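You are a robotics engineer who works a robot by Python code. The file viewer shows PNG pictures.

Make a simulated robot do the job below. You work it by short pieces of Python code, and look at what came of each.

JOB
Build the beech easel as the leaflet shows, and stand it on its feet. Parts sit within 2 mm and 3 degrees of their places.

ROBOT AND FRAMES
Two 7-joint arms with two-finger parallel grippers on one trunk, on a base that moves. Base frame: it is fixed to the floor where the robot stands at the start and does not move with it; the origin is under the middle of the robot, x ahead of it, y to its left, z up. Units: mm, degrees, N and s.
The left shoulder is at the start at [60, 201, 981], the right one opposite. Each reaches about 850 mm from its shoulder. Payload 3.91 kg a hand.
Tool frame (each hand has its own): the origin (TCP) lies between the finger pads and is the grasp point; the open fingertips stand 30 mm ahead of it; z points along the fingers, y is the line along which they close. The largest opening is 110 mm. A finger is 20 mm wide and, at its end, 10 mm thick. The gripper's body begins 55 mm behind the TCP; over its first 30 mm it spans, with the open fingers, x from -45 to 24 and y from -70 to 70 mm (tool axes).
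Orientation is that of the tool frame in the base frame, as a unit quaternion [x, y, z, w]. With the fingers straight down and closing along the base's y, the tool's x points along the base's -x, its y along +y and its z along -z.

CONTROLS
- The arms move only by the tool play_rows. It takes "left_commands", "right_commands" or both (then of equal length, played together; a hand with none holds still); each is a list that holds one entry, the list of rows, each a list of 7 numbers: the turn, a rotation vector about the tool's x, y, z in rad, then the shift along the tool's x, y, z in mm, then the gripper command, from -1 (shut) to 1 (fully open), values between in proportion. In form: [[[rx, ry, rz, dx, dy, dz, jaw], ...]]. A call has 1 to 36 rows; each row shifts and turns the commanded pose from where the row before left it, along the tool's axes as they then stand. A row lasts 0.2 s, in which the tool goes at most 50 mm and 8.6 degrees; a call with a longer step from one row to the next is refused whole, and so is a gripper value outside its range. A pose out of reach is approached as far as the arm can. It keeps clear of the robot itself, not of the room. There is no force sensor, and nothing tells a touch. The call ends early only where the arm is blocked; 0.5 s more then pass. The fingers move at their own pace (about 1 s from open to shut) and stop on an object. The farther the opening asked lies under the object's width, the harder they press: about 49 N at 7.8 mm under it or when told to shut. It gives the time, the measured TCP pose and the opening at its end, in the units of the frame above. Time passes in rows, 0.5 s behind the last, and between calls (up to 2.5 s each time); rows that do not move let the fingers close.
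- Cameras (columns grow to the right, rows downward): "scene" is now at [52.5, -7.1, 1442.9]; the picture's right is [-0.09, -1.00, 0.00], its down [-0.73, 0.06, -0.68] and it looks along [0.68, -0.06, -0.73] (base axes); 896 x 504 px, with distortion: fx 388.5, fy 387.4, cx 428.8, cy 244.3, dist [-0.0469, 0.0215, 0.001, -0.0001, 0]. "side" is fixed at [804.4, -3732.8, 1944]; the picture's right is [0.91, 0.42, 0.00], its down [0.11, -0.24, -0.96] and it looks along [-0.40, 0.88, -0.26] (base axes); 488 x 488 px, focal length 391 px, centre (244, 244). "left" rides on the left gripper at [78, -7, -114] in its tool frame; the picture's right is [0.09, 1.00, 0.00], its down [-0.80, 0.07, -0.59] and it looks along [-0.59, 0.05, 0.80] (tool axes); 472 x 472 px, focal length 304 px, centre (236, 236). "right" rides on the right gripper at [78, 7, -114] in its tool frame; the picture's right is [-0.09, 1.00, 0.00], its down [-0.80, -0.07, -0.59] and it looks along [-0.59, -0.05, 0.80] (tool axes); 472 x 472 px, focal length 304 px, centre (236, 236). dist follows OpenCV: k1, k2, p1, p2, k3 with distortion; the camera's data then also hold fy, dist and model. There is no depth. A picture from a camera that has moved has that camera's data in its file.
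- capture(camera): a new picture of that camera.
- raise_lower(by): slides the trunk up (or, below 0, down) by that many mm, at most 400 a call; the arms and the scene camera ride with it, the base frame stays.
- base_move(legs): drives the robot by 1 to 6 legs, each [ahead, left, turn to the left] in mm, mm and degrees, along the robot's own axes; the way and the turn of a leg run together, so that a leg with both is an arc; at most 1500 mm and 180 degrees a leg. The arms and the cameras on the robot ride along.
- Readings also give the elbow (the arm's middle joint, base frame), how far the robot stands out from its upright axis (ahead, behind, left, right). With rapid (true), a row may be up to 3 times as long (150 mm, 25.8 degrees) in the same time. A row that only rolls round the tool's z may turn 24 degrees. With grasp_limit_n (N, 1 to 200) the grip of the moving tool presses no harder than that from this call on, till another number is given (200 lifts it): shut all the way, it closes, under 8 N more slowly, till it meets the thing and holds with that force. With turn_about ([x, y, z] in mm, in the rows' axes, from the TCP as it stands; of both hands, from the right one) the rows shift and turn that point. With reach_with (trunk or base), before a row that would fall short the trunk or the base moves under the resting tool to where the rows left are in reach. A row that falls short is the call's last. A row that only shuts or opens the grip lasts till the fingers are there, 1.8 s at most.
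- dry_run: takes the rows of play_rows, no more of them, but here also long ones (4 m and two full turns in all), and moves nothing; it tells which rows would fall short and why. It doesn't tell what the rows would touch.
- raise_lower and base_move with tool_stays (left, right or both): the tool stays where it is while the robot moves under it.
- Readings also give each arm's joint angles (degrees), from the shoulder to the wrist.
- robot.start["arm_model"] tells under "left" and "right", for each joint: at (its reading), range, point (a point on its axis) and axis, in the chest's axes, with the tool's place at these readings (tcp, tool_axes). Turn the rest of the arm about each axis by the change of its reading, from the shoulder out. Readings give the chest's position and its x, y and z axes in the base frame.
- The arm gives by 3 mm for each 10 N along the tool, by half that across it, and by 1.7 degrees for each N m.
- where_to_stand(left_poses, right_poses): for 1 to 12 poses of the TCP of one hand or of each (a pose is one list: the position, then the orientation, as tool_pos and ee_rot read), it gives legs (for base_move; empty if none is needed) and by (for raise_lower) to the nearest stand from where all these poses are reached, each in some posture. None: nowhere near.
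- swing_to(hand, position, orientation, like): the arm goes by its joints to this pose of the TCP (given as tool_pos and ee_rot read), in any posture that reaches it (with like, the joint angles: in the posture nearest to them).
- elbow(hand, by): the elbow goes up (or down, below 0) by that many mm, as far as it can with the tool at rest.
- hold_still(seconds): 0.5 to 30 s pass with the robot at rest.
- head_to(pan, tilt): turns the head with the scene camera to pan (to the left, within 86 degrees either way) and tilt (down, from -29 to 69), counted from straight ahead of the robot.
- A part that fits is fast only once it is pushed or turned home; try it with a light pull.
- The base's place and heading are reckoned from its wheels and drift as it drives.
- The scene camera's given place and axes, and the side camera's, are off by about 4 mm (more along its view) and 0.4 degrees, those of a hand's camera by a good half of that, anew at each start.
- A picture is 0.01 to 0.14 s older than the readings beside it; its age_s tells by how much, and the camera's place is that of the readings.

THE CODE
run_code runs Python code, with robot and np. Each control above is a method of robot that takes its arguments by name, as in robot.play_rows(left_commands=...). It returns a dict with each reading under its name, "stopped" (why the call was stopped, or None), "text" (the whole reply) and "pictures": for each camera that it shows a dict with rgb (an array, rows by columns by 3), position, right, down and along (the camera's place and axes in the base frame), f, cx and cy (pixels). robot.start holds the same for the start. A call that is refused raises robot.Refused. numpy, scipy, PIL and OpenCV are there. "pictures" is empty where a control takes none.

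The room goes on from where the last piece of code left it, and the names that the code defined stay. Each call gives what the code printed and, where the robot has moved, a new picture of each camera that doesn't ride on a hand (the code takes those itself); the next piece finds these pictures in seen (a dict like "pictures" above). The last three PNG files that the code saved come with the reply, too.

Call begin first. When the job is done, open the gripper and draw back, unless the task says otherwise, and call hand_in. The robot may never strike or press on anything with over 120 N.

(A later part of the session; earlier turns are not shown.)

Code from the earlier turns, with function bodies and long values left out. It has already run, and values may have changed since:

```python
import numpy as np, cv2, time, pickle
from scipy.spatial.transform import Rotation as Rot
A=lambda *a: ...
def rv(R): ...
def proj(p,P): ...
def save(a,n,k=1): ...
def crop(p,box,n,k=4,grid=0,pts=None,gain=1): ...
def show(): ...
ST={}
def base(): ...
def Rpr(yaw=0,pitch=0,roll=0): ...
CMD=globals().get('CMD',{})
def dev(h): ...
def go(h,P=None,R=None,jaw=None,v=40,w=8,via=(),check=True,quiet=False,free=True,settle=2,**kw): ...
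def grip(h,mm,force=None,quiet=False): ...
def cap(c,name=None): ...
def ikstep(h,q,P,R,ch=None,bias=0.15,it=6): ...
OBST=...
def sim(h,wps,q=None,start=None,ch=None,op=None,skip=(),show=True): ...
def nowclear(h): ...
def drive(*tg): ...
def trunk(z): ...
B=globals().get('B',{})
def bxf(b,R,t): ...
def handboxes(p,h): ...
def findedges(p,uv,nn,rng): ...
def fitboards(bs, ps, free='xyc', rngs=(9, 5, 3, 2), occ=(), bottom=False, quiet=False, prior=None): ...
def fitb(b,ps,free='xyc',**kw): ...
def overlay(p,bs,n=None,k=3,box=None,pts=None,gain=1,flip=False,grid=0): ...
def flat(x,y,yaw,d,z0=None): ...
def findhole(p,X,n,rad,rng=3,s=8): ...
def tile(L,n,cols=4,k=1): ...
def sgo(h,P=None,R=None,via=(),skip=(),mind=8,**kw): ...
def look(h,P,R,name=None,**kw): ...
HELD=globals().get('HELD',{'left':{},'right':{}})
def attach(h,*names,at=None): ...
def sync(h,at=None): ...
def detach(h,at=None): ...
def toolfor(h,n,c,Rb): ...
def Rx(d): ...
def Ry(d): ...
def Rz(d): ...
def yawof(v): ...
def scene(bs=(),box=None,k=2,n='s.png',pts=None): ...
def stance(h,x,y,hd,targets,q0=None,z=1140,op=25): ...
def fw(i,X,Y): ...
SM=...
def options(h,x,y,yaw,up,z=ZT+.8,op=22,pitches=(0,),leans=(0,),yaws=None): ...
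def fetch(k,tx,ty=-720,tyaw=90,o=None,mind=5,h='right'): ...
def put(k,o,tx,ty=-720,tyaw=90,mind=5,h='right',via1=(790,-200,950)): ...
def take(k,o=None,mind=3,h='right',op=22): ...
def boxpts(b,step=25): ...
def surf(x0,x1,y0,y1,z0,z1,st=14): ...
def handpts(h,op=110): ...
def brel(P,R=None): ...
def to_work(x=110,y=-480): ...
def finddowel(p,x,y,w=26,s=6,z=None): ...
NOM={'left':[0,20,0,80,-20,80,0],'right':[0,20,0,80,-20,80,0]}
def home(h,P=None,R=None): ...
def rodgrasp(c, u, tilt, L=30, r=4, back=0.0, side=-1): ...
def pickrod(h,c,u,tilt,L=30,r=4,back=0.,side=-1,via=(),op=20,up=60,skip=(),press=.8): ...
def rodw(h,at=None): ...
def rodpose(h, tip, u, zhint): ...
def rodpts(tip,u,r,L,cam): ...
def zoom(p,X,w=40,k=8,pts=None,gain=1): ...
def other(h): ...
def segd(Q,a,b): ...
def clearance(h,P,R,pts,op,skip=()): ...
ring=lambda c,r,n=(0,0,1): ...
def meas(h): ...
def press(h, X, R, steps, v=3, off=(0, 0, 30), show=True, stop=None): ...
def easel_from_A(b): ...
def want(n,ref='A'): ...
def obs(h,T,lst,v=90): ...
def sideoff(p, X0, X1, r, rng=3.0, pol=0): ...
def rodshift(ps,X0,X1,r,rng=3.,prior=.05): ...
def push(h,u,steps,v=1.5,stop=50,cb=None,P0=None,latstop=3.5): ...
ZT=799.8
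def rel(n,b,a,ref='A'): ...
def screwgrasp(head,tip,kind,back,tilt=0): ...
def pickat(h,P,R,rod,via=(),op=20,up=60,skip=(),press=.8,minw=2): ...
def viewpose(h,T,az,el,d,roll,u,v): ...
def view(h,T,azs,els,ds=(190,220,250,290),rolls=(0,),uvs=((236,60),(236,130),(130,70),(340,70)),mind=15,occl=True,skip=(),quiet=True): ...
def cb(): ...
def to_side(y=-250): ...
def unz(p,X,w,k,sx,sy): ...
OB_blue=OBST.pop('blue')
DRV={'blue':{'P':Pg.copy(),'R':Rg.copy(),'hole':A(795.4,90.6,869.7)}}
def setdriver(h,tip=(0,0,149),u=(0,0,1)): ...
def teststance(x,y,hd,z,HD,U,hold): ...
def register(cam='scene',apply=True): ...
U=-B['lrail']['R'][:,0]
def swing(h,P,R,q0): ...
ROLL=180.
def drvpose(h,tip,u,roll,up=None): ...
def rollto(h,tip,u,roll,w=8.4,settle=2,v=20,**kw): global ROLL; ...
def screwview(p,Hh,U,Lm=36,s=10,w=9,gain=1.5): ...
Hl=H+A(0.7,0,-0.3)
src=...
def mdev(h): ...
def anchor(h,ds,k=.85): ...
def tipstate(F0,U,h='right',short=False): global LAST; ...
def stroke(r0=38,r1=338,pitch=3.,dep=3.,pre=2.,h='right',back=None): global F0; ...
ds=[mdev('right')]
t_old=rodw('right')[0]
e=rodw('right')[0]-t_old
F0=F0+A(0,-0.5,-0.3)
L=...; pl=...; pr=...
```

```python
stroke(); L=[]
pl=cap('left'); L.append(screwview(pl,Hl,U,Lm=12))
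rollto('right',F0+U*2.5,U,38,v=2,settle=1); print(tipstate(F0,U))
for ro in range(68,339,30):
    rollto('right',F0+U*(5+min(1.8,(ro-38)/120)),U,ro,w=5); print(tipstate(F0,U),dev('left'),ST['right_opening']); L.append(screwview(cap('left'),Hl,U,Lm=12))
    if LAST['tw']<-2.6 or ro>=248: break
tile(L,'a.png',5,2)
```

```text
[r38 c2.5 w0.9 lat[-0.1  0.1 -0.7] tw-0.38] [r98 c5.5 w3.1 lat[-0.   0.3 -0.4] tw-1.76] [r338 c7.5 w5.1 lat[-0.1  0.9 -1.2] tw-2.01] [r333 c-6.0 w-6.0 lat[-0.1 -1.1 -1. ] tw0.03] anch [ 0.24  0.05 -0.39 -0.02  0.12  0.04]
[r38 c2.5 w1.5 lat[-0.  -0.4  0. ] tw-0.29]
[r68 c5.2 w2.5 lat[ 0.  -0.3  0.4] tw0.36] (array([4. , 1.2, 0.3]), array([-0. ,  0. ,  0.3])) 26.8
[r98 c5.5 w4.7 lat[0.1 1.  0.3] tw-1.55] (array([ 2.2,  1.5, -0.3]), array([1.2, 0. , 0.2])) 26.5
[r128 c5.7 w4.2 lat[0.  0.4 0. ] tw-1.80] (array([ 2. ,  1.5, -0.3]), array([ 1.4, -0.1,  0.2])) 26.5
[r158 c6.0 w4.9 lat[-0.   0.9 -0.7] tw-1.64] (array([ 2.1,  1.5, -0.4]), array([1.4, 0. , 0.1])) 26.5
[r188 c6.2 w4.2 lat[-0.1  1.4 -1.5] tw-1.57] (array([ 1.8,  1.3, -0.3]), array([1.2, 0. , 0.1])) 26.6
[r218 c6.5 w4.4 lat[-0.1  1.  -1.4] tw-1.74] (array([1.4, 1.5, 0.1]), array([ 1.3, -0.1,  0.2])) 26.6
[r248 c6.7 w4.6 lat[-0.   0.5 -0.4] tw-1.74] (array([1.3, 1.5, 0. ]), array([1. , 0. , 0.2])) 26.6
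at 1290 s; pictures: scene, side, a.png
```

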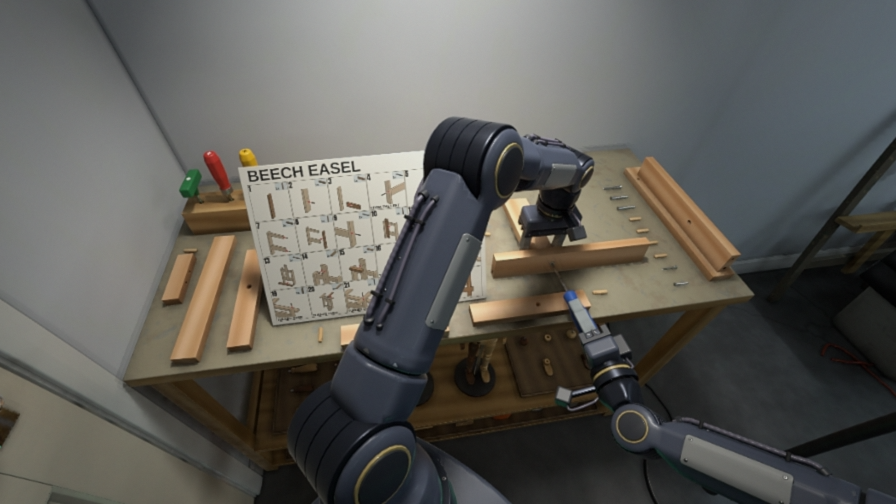

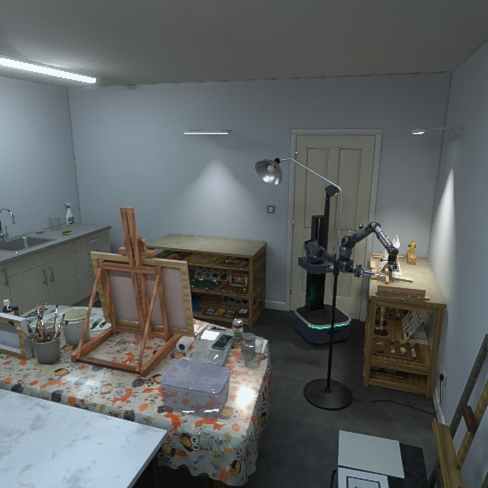

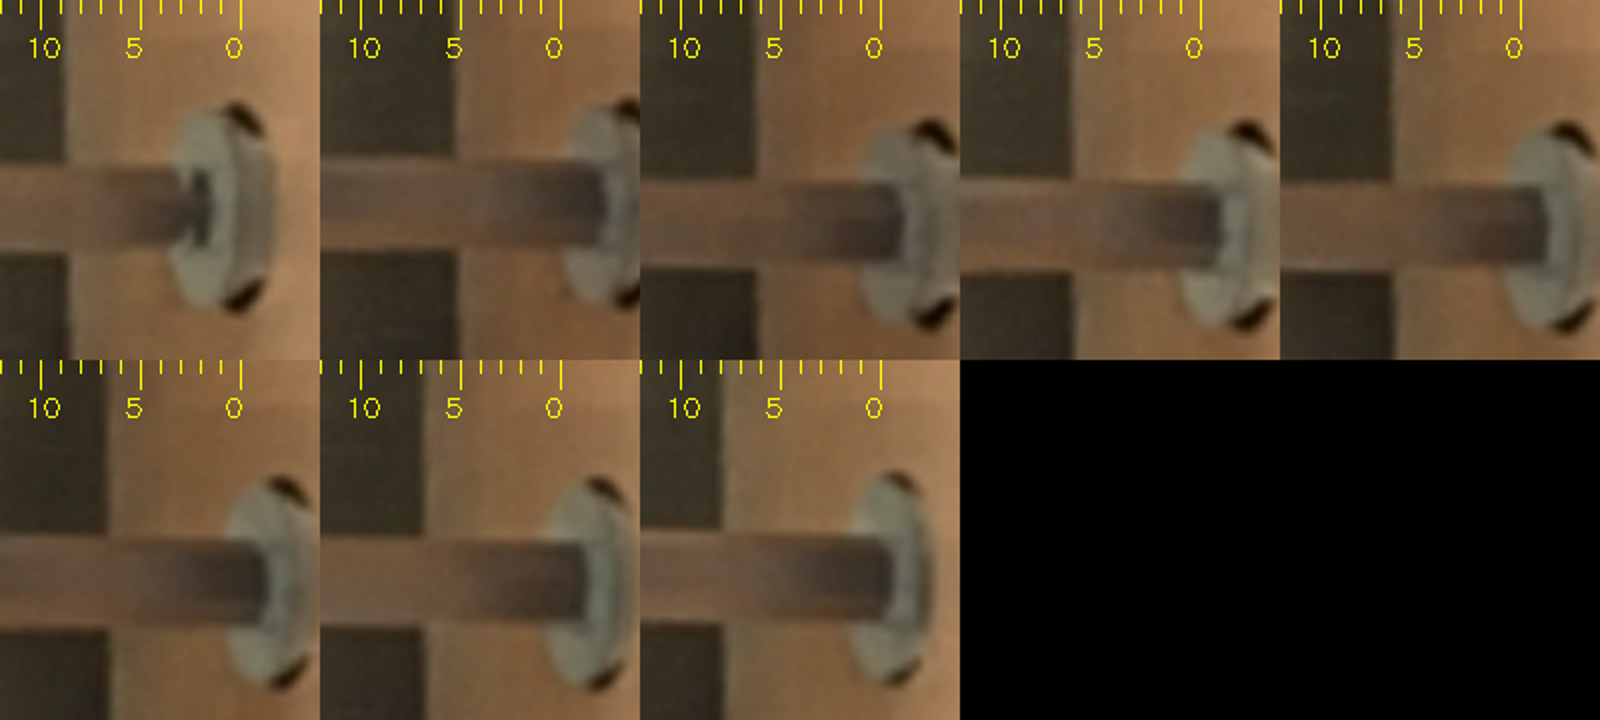

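```python
L=[]
for ro in range(260,345,12):
    rollto('right',F0+U*7,U,ro,w=4); print(tipstate(F0,U),dev('left'),ST['right_opening']); L.append(screwview(cap('left'),Hl,U,Lm=12))
    if LAST['tw']<-2.7: break
tile(L,'a.png',4,3)
```

```text
[r260 c7.0 w5.0 lat[-0.1  0.  -1.3] tw-1.91] (array([1.2, 1.4, 0. ]), array([1.2, 0. , 0.2])) 26.6
[r272 c7.0 w4.9 lat[-0.1  0.9 -1. ] tw-1.79] (array([1.2, 1.4, 0.1]), array([1. , 0. , 0.2])) 26.6
[r284 c7.0 w5.3 lat[-0.2  0.7 -2. ] tw-1.73] (array([1.1, 1.4, 0. ]), array([ 0.9, -0.1,  0.2])) 26.6
[r296 c7.0 w4.7 lat[-0.1 -0.1 -0.6] tw-1.60] (array([1.1, 1.3, 0.1]), array([ 1. , -0.1,  0.2])) 26.6
[r308 c7.0 w4.6 lat[-0.1  0.8 -1.4] tw-1.66] (array([1.1, 1.3, 0. ]), array([ 1. , -0.1,  0.2])) 26.6
[r320 c7.0 w5.2 lat[-0.1  0.2 -1.5] tw-1.76] (array([1.1, 1.3, 0.1]), array([ 1. , -0.1,  0.2])) 26.6
[r332 c7.0 w5.1 lat[-0.   0.3 -0.6] tw-2.49] (array([0.9, 1.2, 0.5]), array([1.2, 0. , 0.2])) 26.6
[r344 c7.0 w5.6 lat[-0.1 -0.1 -0.6] tw-3.15] (array([1.6, 1.4, 0.7]), array([1.3, 0.2, 0.1])) 27.6
at 1299 s; pictures: scene, side, a.png
```

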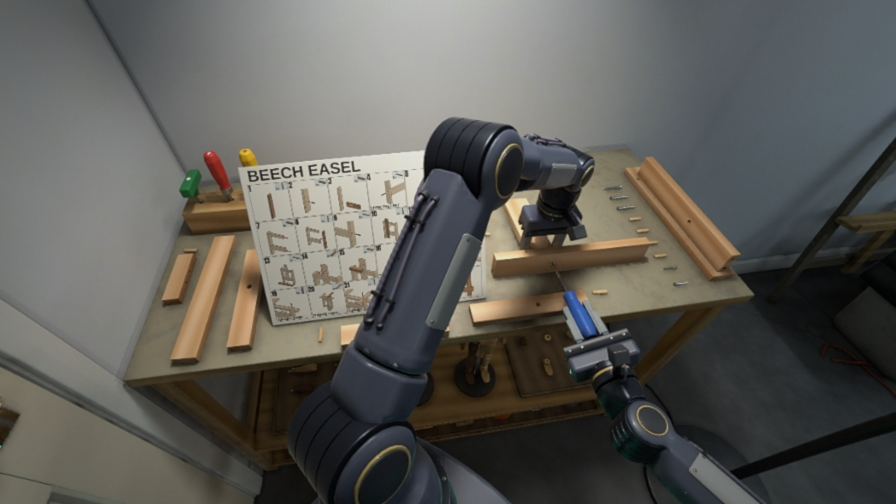

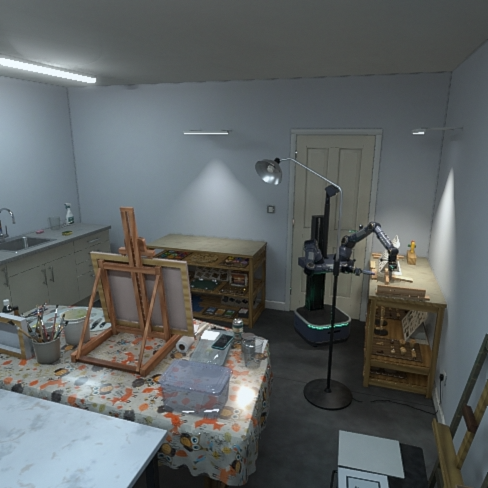

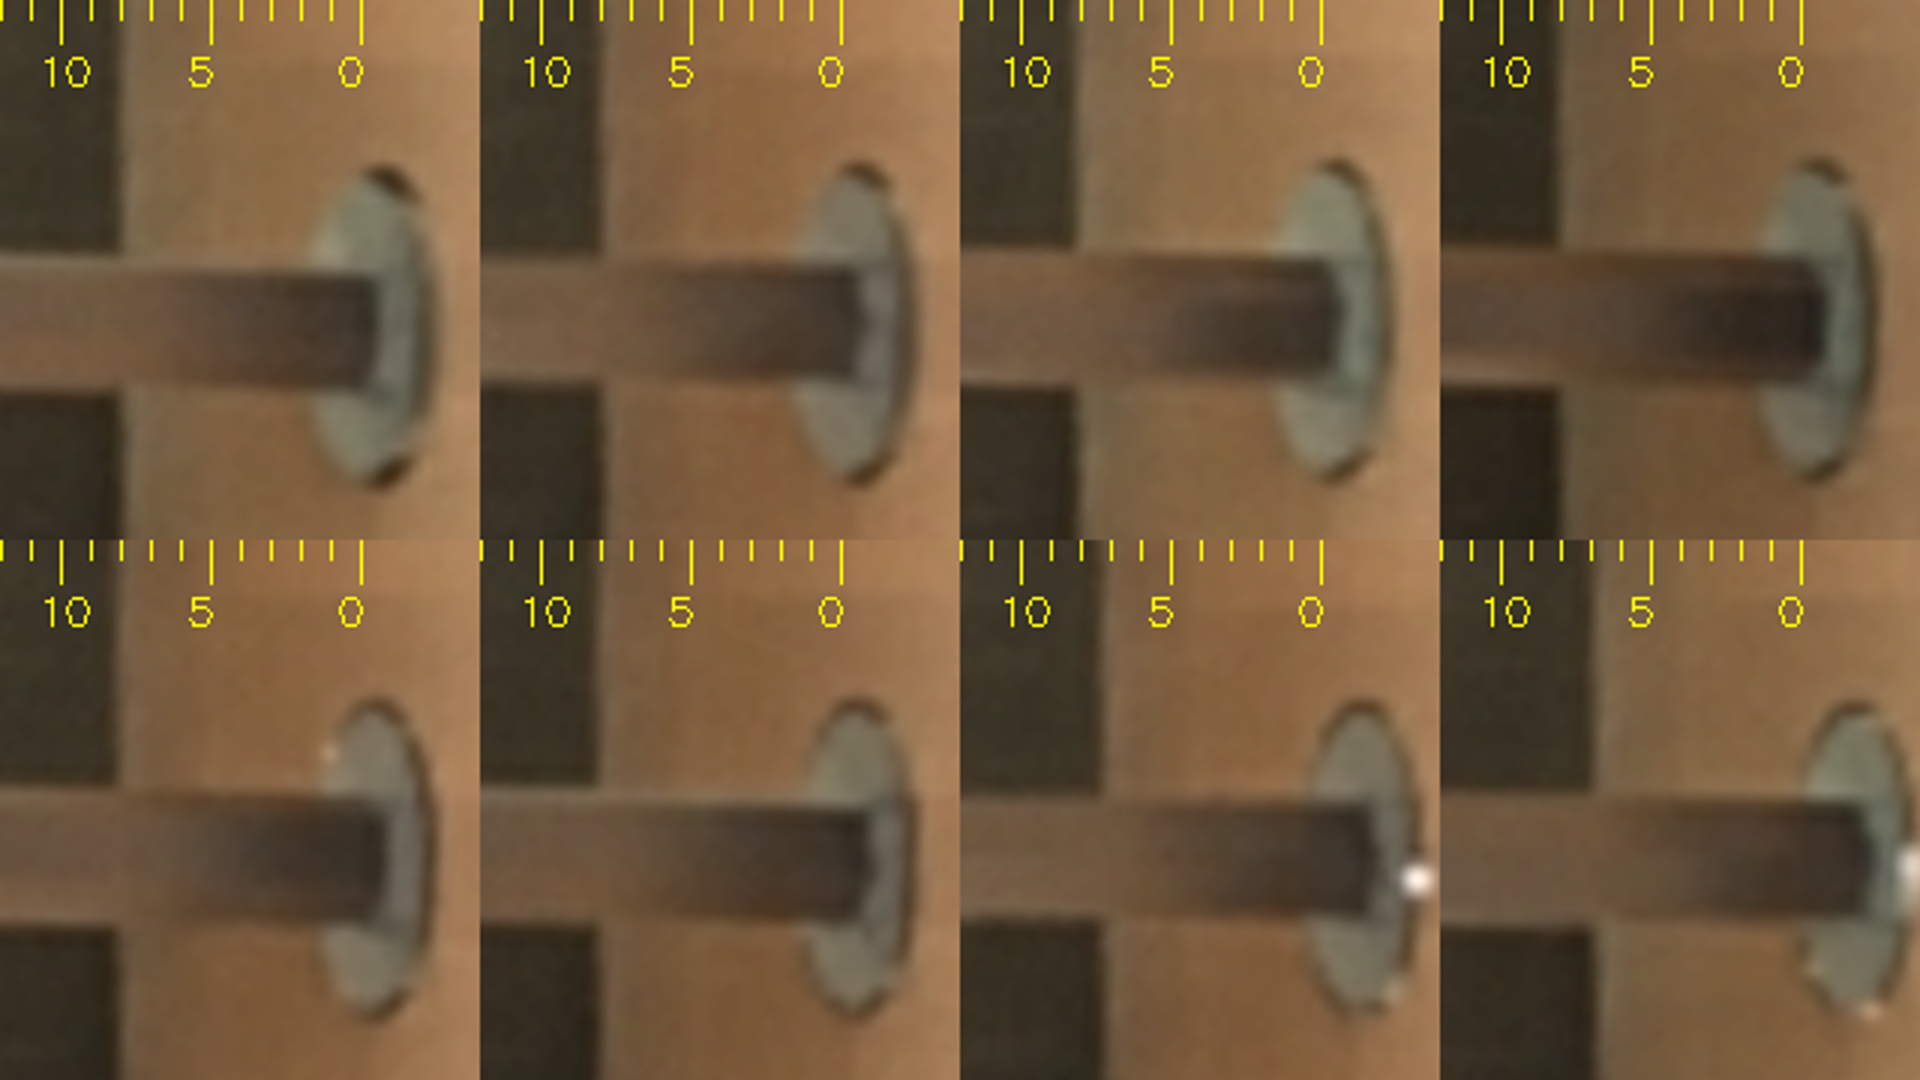

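```python
for ro in (338,333,329):
    rollto('right',F0+U*5,U,ro,w=3); print(tipstate(F0,U),ST['right_opening'])
    if LAST['tw']>-0.5: break
rollto('right',F0-U*5,U,ROLL,v=2); print(tipstate(F0,U))
rollto('right',F0-U*40,U,ROLL,v=10); anchor('right',[mdev('right')])
pl=cap('left'); pr=cap('right'); print(dev('left'),ST['right_opening'])
tile([screwview(pl,Hl,U,Lm=12,s=20),zoom(pr,Hl,40,5,gain=1.4,pts=rodw('right',pr['right_pose'])[0][None]),crop(pl,(150,100,330,260),None,3)],'a.png',3)
```

```text
[r338 c5.0 w3.0 lat[-0.   0.4 -0.5] tw0.20] 27.5
[r338 c-5.0 w-6.4 lat[-0.  -0.2 -0.1] tw0.14]
(array([ 0.7, -0.5, -0.3]), array([ 0.8,  0.2, -0.1])) 27.3
at 1303 s; pictures: scene, side, a.png
```

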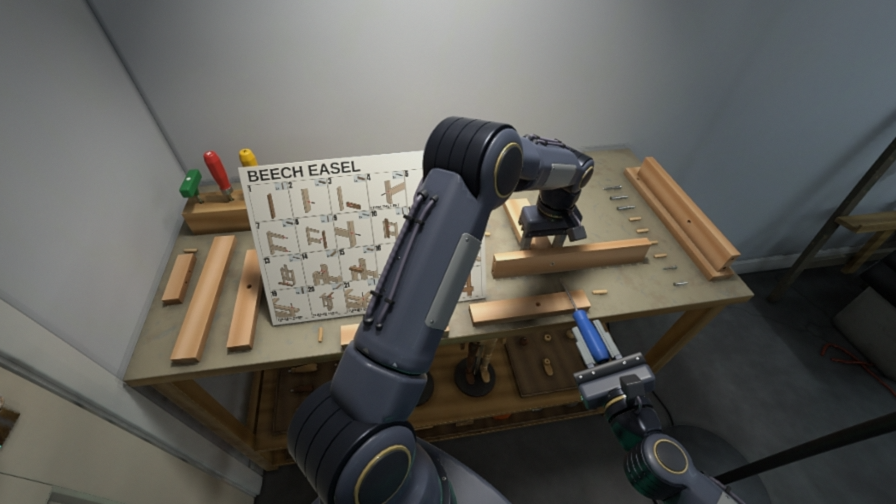

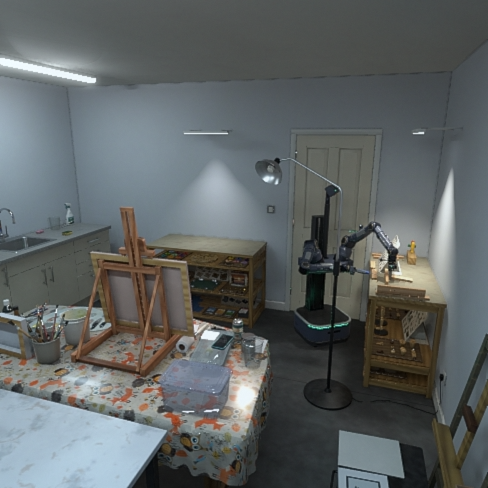

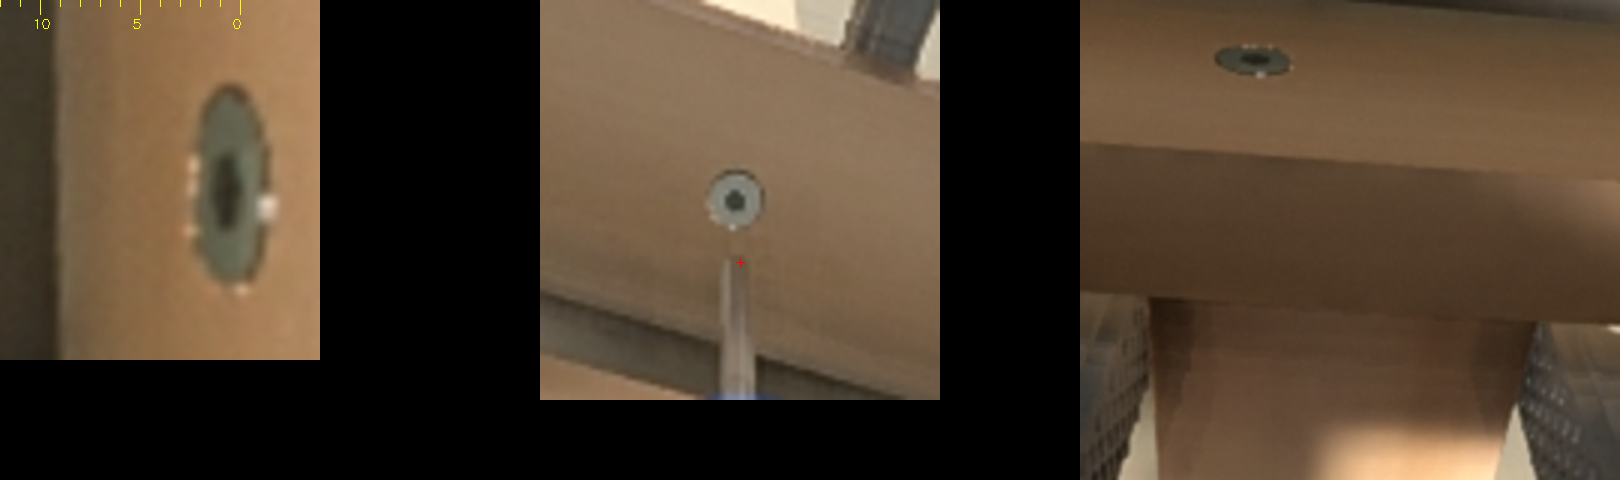

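```python
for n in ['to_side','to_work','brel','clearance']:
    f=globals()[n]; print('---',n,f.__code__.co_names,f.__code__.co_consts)
print(DRV); print(OB_blue); print(list(OBST),list(B))
grip('left',85); go('left',CMD['left'][0]+[0,0,130],v=30)
sgo('right',CMD['right'][0]+[-30,0,150],v=30)
show(); print(base())
```

```text
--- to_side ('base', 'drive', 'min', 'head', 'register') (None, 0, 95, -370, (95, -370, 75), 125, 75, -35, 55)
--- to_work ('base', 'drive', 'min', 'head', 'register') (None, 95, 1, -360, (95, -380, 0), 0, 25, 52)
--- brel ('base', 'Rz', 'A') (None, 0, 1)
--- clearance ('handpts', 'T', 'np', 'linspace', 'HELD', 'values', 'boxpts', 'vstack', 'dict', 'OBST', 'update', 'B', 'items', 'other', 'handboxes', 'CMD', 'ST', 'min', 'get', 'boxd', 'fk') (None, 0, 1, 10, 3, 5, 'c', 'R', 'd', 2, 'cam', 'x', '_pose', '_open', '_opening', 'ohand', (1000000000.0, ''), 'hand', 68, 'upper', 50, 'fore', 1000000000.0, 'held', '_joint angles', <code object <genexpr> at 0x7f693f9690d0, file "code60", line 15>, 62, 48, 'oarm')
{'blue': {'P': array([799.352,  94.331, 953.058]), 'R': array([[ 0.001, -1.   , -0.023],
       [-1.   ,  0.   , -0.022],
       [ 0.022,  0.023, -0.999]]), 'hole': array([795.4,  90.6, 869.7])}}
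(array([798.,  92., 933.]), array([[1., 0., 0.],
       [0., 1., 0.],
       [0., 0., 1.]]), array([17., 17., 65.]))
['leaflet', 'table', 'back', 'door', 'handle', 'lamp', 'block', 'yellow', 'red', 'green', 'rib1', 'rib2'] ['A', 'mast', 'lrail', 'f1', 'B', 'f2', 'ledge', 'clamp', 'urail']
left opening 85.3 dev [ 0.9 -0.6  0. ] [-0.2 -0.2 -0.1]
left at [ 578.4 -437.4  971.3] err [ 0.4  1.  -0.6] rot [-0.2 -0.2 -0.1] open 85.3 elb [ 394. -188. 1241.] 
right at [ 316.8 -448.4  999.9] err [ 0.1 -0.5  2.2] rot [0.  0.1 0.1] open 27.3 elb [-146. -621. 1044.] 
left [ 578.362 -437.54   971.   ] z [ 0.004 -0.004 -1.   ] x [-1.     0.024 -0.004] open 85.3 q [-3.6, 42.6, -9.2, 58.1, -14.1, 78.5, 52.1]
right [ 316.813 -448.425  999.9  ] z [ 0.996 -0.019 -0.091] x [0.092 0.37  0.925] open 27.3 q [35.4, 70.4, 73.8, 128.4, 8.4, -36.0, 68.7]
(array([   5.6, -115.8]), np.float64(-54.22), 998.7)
at 1308 s; pictures: scene, side
```

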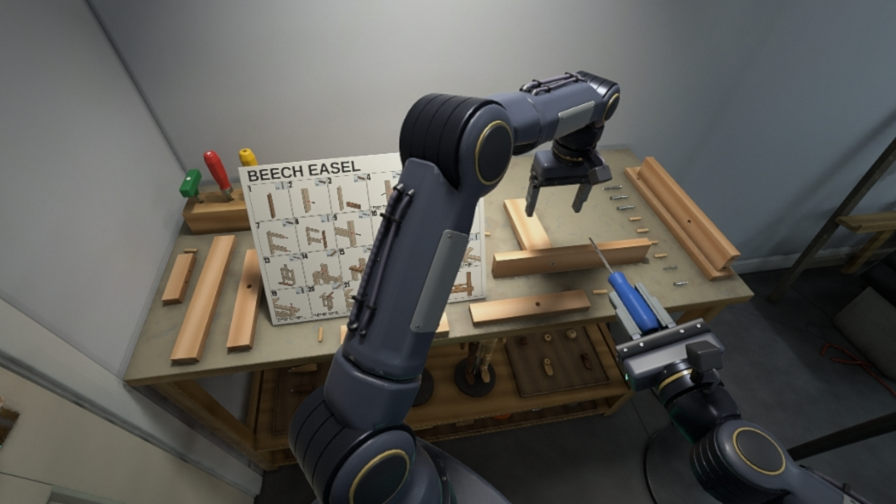

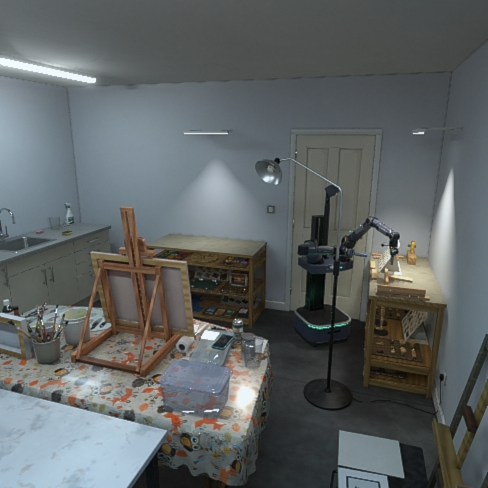

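```python
trunk(1130)
home('left',*brel([330,220,1200],Rpr(0,10)))
home('right',*brel([400,-240,1270],Rpr(0,25)))
print(nowclear('left'),nowclear('right'))
drive((95,-370,-54)); to_side(-170)
print(nowclear('left'),nowclear('right'))
```

```text
left home None [-10.3, -10.0, 6.2, 113.0, -21.8, 73.6, 19.9]
right home None [-7.6, -8.1, 8.2, 101.1, -25.5, 68.7, 17.1]
{} {}
base (array([  94. , -374.2]), np.float64(-53.72), 1131.2)
base (array([ 125.5, -166.5]), np.float64(75.18), 1130.7)
register n 166 shift [-3.86 -3.16  1.34] med res 0.19
register n 156 shift [ 0.04 -0.14  0.02] med res 0.2
{} {}
at 1334 s; pictures: scene, side
```

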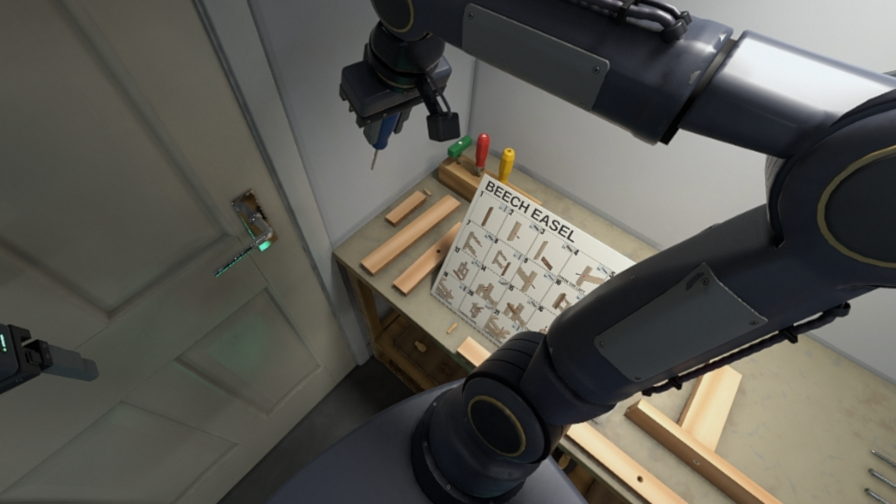

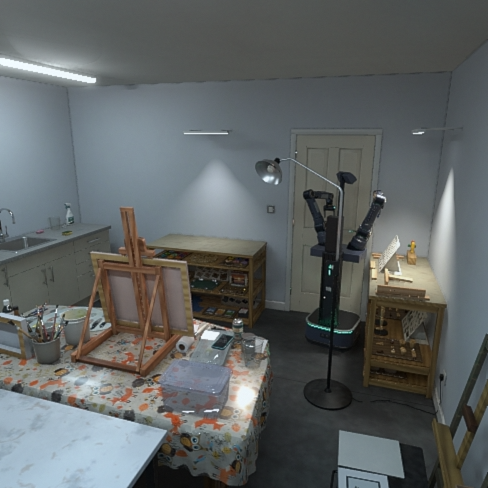

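```python
Rd=DRV['blue']['R']; Rv=Rpr(90,0); hole=DRV['blue']['hole']
Pabove=hole+A(0,0,147.5+25)
via=[([780,-60,1220],Rpr(70,30)),([790,0,1100],Rpr(85,5))]
sim('right',via+[(Pabove,Rv)])
sgo('right',Pabove,Rv,via=via,mind=8)
p=cap('right'); X,r,sc,a=findhole(p,hole,[0,0,1],5,rng=6); print(X,r,sc)
tile([crop(p,(136,30,336,230),None,4,pts=proj(p,np.array([rodw('right',p['right_pose'])[0],X])),gain=1.5),a],'a.png',2)
```

```text
right ikerr 0.0 q [ 18.  37. -46.  68.  15.  68. -71.] elb [ 523.   -6. 1364.] {'leaflet': (44, 'held'), 'block': (25, 'held'), 'yellow': (37, 'held')}
right at [ 797.4   90.7 1043.7] err [2.  0.1 1.5] rot [-0.1  0.1 -0.4] open 27.6 elb [ 503.   40. 1346.] 
[795.4    89.975 869.7  ] 5.000000000000001 0.30568373633254536
at 1339 s; pictures: scene, side, a.png
```

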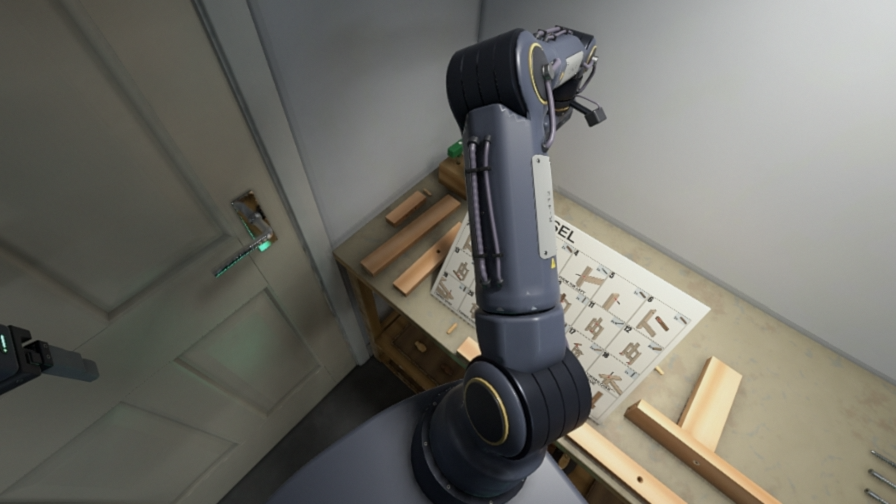

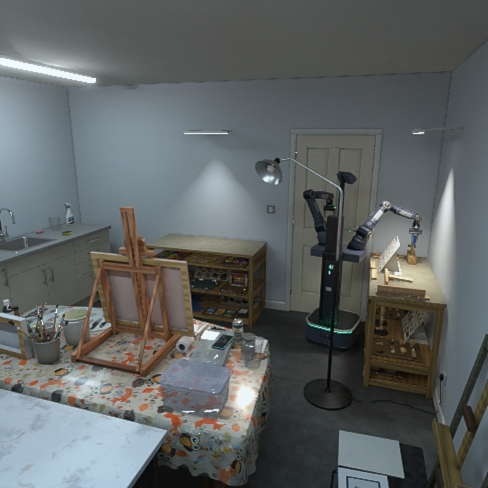

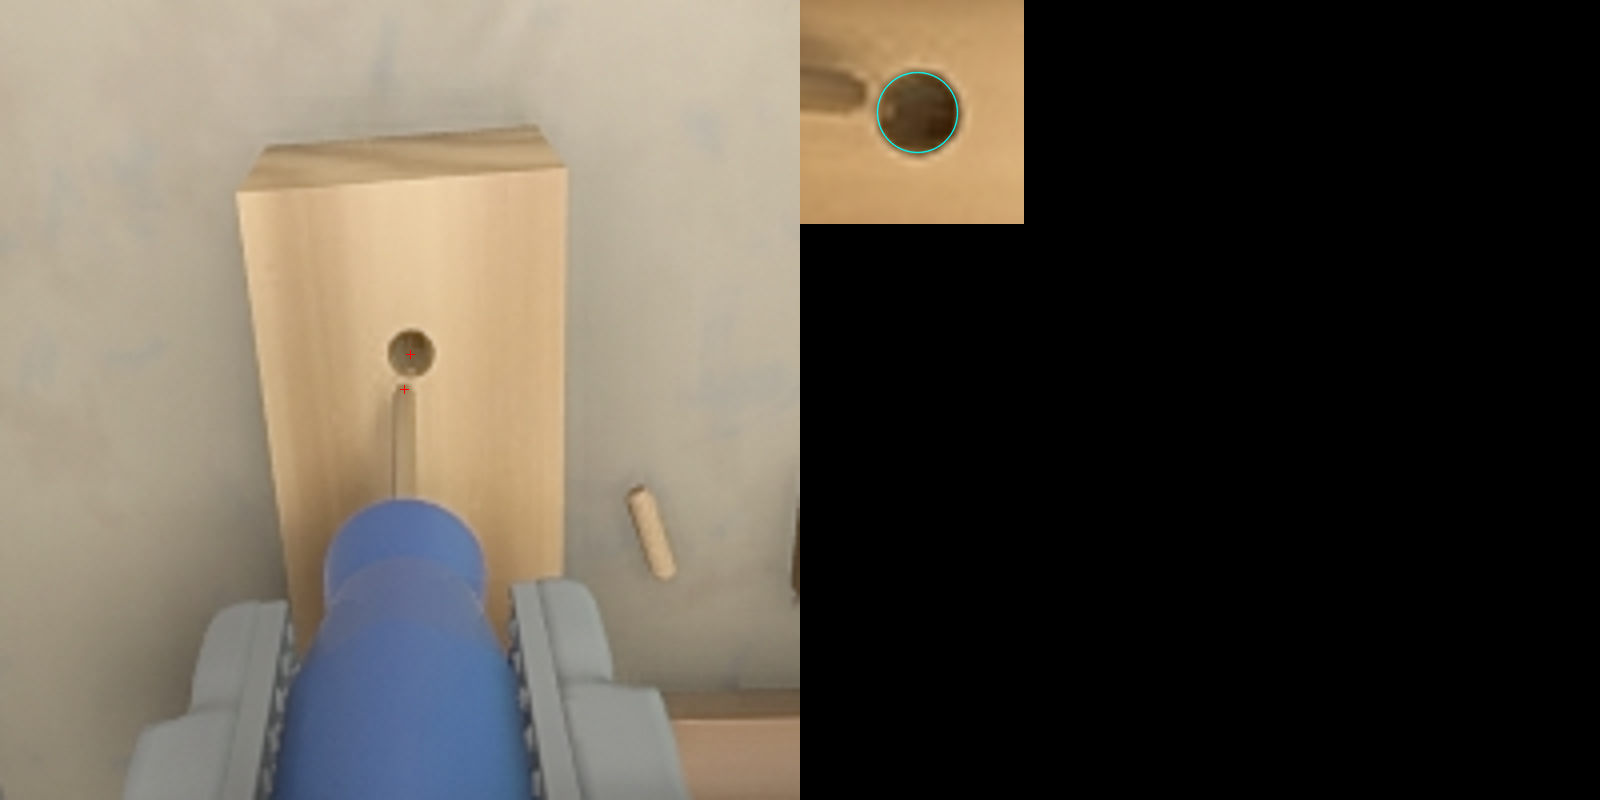

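```python
anchor('right',[mdev('right')],.8); hole=X; DRV['blue']['hole']=X
go('right',hole+A(0,0,147.5+6),Rv,v=10); go('right',hole+A(0,0,147.5-10),Rv,v=5,free=False)
assert abs(dev('right')[0][2])<2.5
go('right',A(hole[0],hole[1],957),Rv,v=12,free=False); go('right',A(hole[0],hole[1],953.5),Rv,v=2,free=False)
grip('right',50); HELD['right']={}; B.pop('drvh',None); B.pop('drvs',None)
p1=cap('right')
go('right',A(hole[0],hole[1],1050),Rv,v=20); OBST['blue']=OB_blue
p2=cap('right'); tile([p1['rgb'],p2['rgb']],'a.png',2,2)
```

```text
right at [ 794.3   91.  1023. ] err [-1.1  1.  -0.2] rot [0.  0.2 0.1] open 27.6 elb [ 505.   44. 1343.] 
right at [ 794.1   89.6 1008. ] err [-1.3 -0.4  0.8] rot [-0.1  0.1  0.1] open 27.6 elb [ 510.   43. 1332.] 
right at [795.6  91.1 956.2] err [ 0.2  1.1 -0.8] rot [ 0.   0.2 -0. ] open 27.6 elb [ 521.   59. 1310.] 
right at [796.   90.1 953.9] err [0.6 0.2 0.4] rot [ 0.   0.2 -0. ] open 27.6 elb [ 525.   56. 1310.] 
right opening 50.3 dev [-0.5  0.9  0.3] [-0.2  0.2 -0. ]
right at [ 793.3   90.  1050. ] err [-2.1  0.  -0. ] rot [-0.2  0.2 -0. ] open 50.3 elb [ 501.   36. 1348.]
at 1347 s; pictures: scene, side, a.png
```

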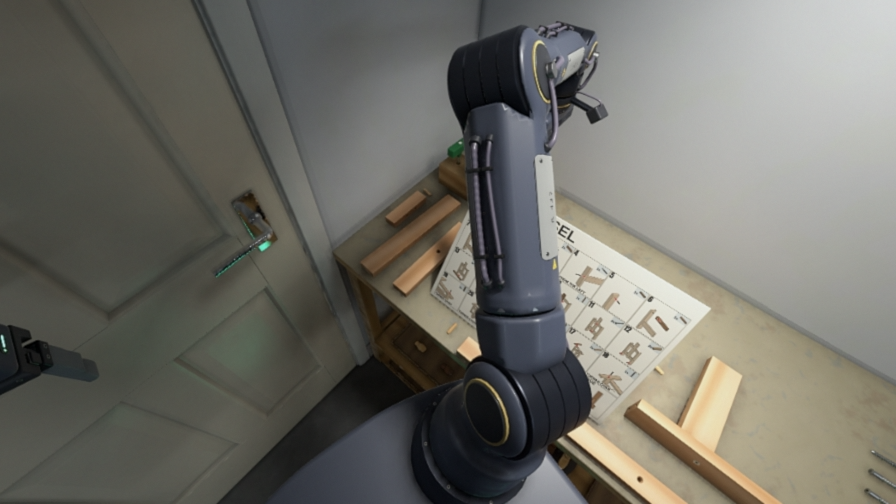

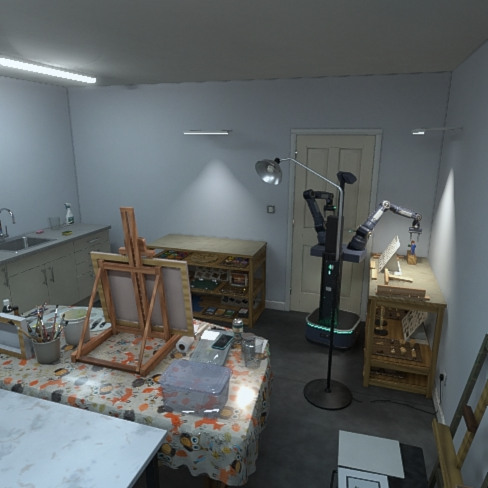

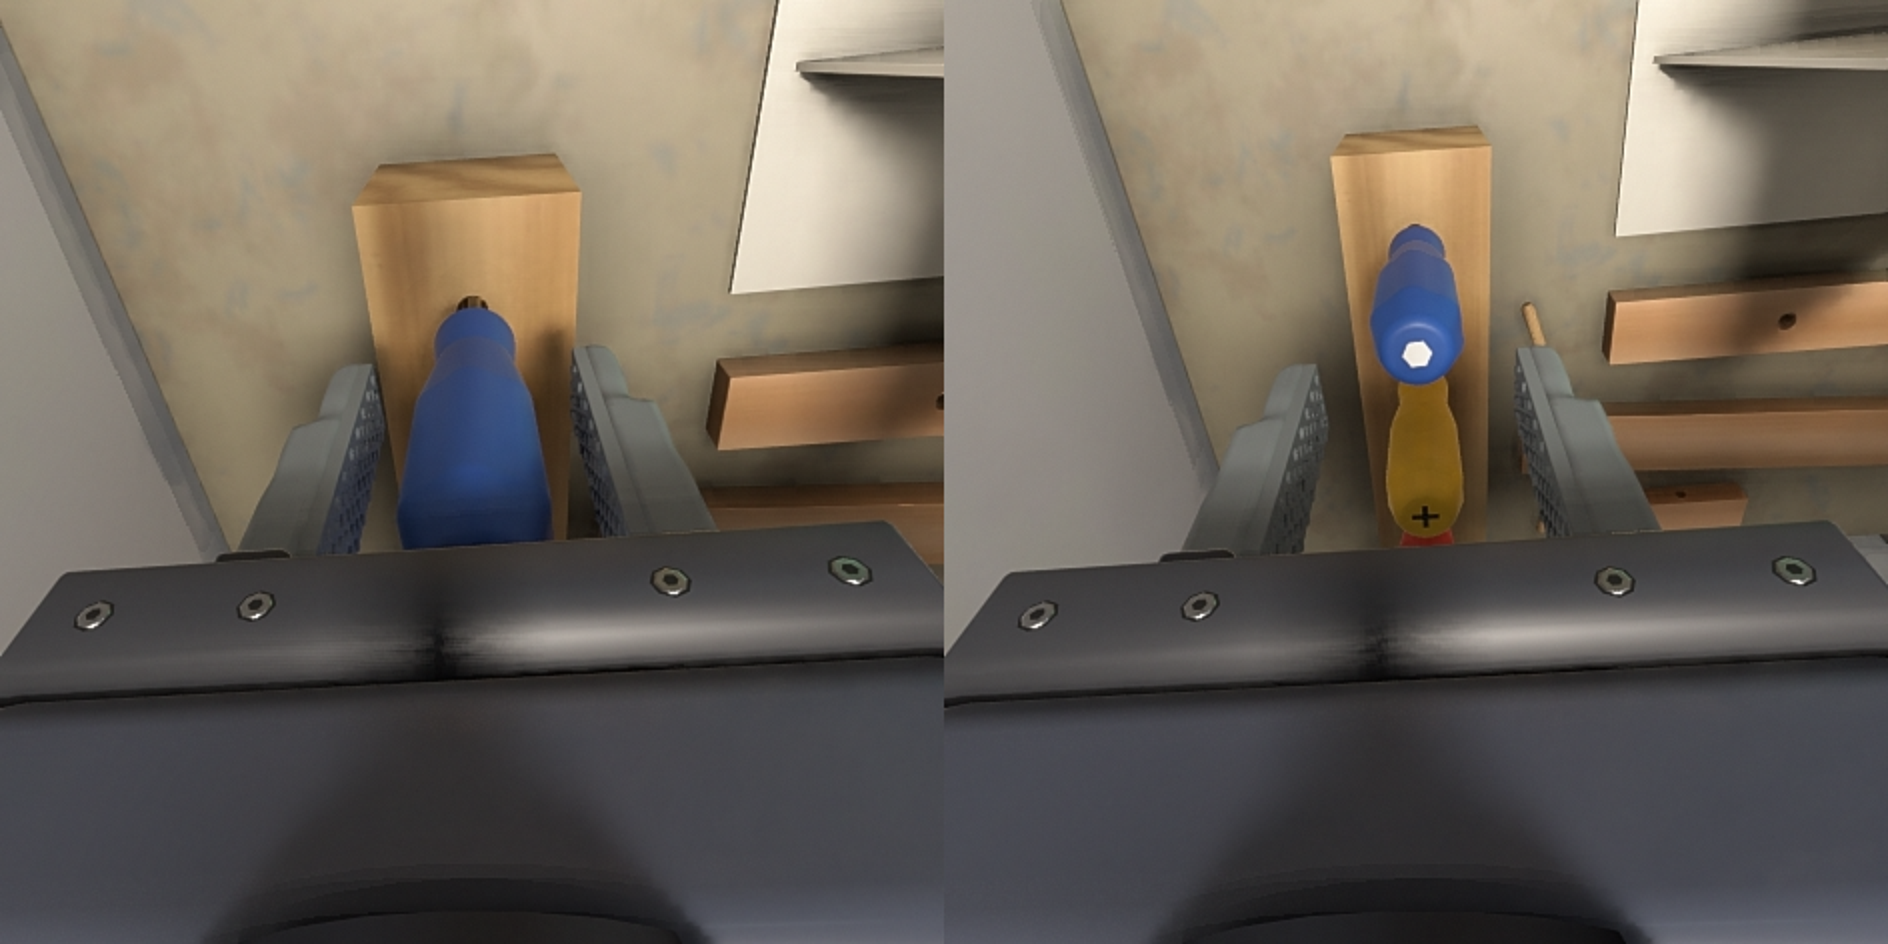

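```python
print(SM)
(d2,a)=finddowel(p2,728,167); print(d2)
def rodopts(h,c,yaw,L=30,r=4,tilts=(25,0,35),sides=(-1,1),op=20,q0=None):
    out=[]
    for s in (0,180):
        u=Rz(yaw+s)@A(1,0,0)
        for t in tilts:
            for sd in sides:
                P,R,_=rodgrasp(A(c[0],c[1],ZT+r),u,t,L,r,0,sd)
                q,e,pts=ikstep(h,NOM[h] if q0 is None else q0,P,R,it=60)
                cl=clearance(h,P,R,pts,op,skip=['table']); k=min(cl,key=lambda k:cl[k][0])
                out.append((round(cl[k][0]),k,cl[k][1],round(e,1),yaw+s,t,sd,q.round().tolist()))
    return sorted(out,key=lambda o:-o[0]+o[3]*10)
for o in rodopts('right',d2,d2[2]): print(o)
print()
for o in rodopts('right',(715,323),90): print(o)
save(a,'a.png',2)
```

```text
{'D6': (580, -720, 90), 'D5': (540, -720, 90), 'C3': (700, -720, 90), 'C2': (740, -720, 90), 'D4': (620, -720, 90), 'C1': (780, -720, -90), 'D3': (660, -720, 90), 'W2': (505, -720, -90), 'D9': (np.float64(444.5), np.float64(-596.17), np.float64(87.0)), 'D10': (np.float64(469.67), np.float64(-536.17), np.float64(87.0)), 'W1': (462, -721, 90)}
(np.float64(728.67), np.float64(167.5), np.float64(111.0))
(-1, 'block', 'hand', np.float64(0.0), np.float64(291.0), 25, 1, [28.0, 65.0, -3.0, 58.0, -41.0, 67.0, -40.0])
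(-2, 'red', 'hand', np.float64(0.0), np.float64(291.0), 25, -1, [25.0, 65.0, -9.0, 58.0, -35.0, 65.0, 138.0])
(-3, 'block', 'hand', np.float64(0.0), np.float64(291.0), 35, 1, [25.0, 71.0, -3.0, 49.0, -46.0, 78.0, -38.0])
(-4, 'block', 'hand', np.float64(0.0), np.float64(291.0), 35, -1, [23.0, 71.0, -9.0, 49.0, -41.0, 76.0, 140.0])
(-8, 'yellow', 'hand', np.float64(0.0), np.float64(291.0), 0, -1, [32.0, 55.0, -10.0, 72.0, -11.0, 42.0, 116.0])
(-10, 'yellow', 'hand', np.float64(0.0), np.float64(111.0), 0, 1, [33.0, 54.0, -10.0, 73.0, -11.0, 41.0, 115.0])
(-11, 'yellow', 'hand', np.float64(0.0), np.float64(111.0), 0, -1, [38.0, 53.0, -1.0, 73.0, -22.0, 43.0, -58.0])
(-11, 'yellow', 'hand', np.float64(0.0), np.float64(291.0), 0, 1, [37.0, 54.0, -1.0, 72.0, -22.0, 43.0, -57.0])
(-16, 'block', 'hand', np.float64(0.0), np.float64(111.0), 35, -1, [60.0, 53.0, 9.0, 78.0, 28.0, 38.0, -115.0])
(-21, 'block', 'hand', np.float64(0.0), np.float64(111.0), 35, 1, [52.0, 52.0, -4.0, 78.0, 42.0, 42.0, 56.0])
(-25, 'blue', 'fore', np.float64(0.0), np.float64(111.0), 25, -1, [54.0, 51.0, 7.0, 78.0, 13.0, 35.0, -98.0])
(-25, 'blue', 'fore', np.float64(0.0), np.float64(111.0), 25, 1, [47.0, 51.0, -6.0, 78.0, 28.0, 37.0, 72.0])

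(-8, 'green', 'hand', np.float64(0.0), 90, 25, -1, [36.0, 61.0, 5.0, 64.0, -2.0, 28.0, -52.0])
(-8, 'green', 'hand', np.float64(0.0), 90, 0, -1, [26.0, 74.0, -1.0, 35.0, -19.0, 64.0, -33.0])
(-9, 'block', 'hand', np.float64(0.0), 90, 35, -1, [46.0, 60.0, 15.0, 71.0, 6.0, 18.0, -67.0])
(-10, 'green', 'hand', np.float64(0.0), 270, 0, 1, [26.0, 76.0, -1.0, 30.0, -19.0, 66.0, -33.0])
(-11, 'green', 'hand', np.float64(0.0), 90, 25, 1, [29.0, 61.0, -9.0, 64.0, 21.0, 29.0, 114.0])
(-21, 'block', 'hand', np.float64(0.0), 90, 35, 1, [35.0, 59.0, -4.0, 71.0, 44.0, 22.0, 87.0])
(-45, 'door', 'hand', np.float64(0.0), 90, 0, 1, [23.0, 74.0, -12.0, 35.0, -8.0, 63.0, 144.0])
(-55, 'door', 'hand', np.float64(0.0), 270, 0, -1, [23.0, 76.0, -13.0, 30.0, -6.0, 65.0, 144.0])
(-100, 'door', 'hand', np.float64(158.1), 270, 25, 1, [22.0, 95.0, -8.0, 3.0, -22.0, 109.0, -40.0])
(-100, 'door', 'hand', np.float64(316.7), 270, 25, -1, [22.0, 97.0, -25.0, 25.0, -4.0, 100.0, 145.0])
(-97, 'door', 'hand', np.float64(449.5), 270, 35, -1, [34.0, 116.0, -28.0, 2.0, -14.0, 115.0, 135.0])
(-97, 'door', 'hand', np.float64(539.4), 270, 35, 1, [37.0, 118.0, -17.0, 2.0, -31.0, 115.0, -73.0])
at 1347 s; pictures: a.png
```

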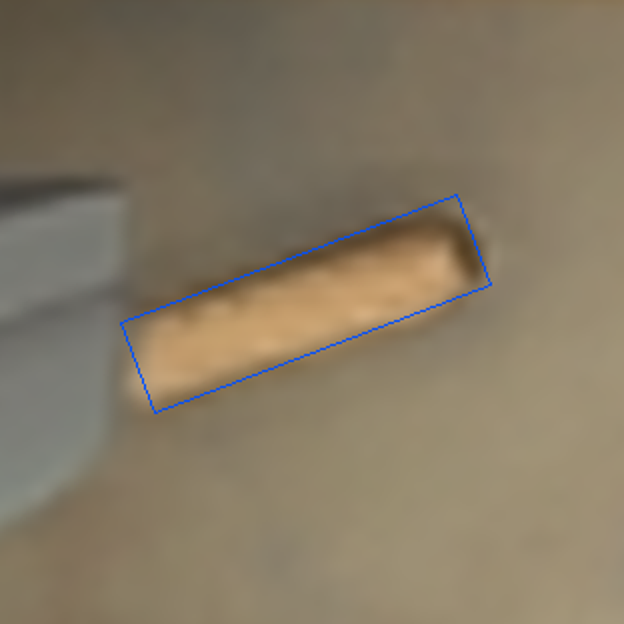

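```python
Ph,Rh=brel([400,-240,1270],Rpr(0,25))
sgo('right',Ph,Rh,via=[([790,0,1100],Rpr(85,5)),([780,-60,1220],Rpr(70,30))])
home('right',*brel([330,-220,1200],Rpr(0,10)))
to_work()
print(nowclear('left'),nowclear('right'))
scene([B[k] for k in ('A','lrail','B','mast','f1','urail')],k=2)
```

```text
right at [ 447.5  162.5 1268.6] err [-0.8 -1.  -1.4] rot [ 0.2 -0.4  0.2] open 50.3 elb [ 145.  -31. 1383.] 
right home None [-10.6, -9.8, 6.1, 113.2, -21.5, 73.6, 20.5]
base (array([ 110.6, -488.1]), np.float64(0.14), 1130.2)
register n 197 shift [-2.59  7.09 -1.3 ] med res 0.3
register n 193 shift [-0.06  0.1  -0.01] med res 0.29
{} {}
at 1369 s; pictures: scene, side, s.png
```

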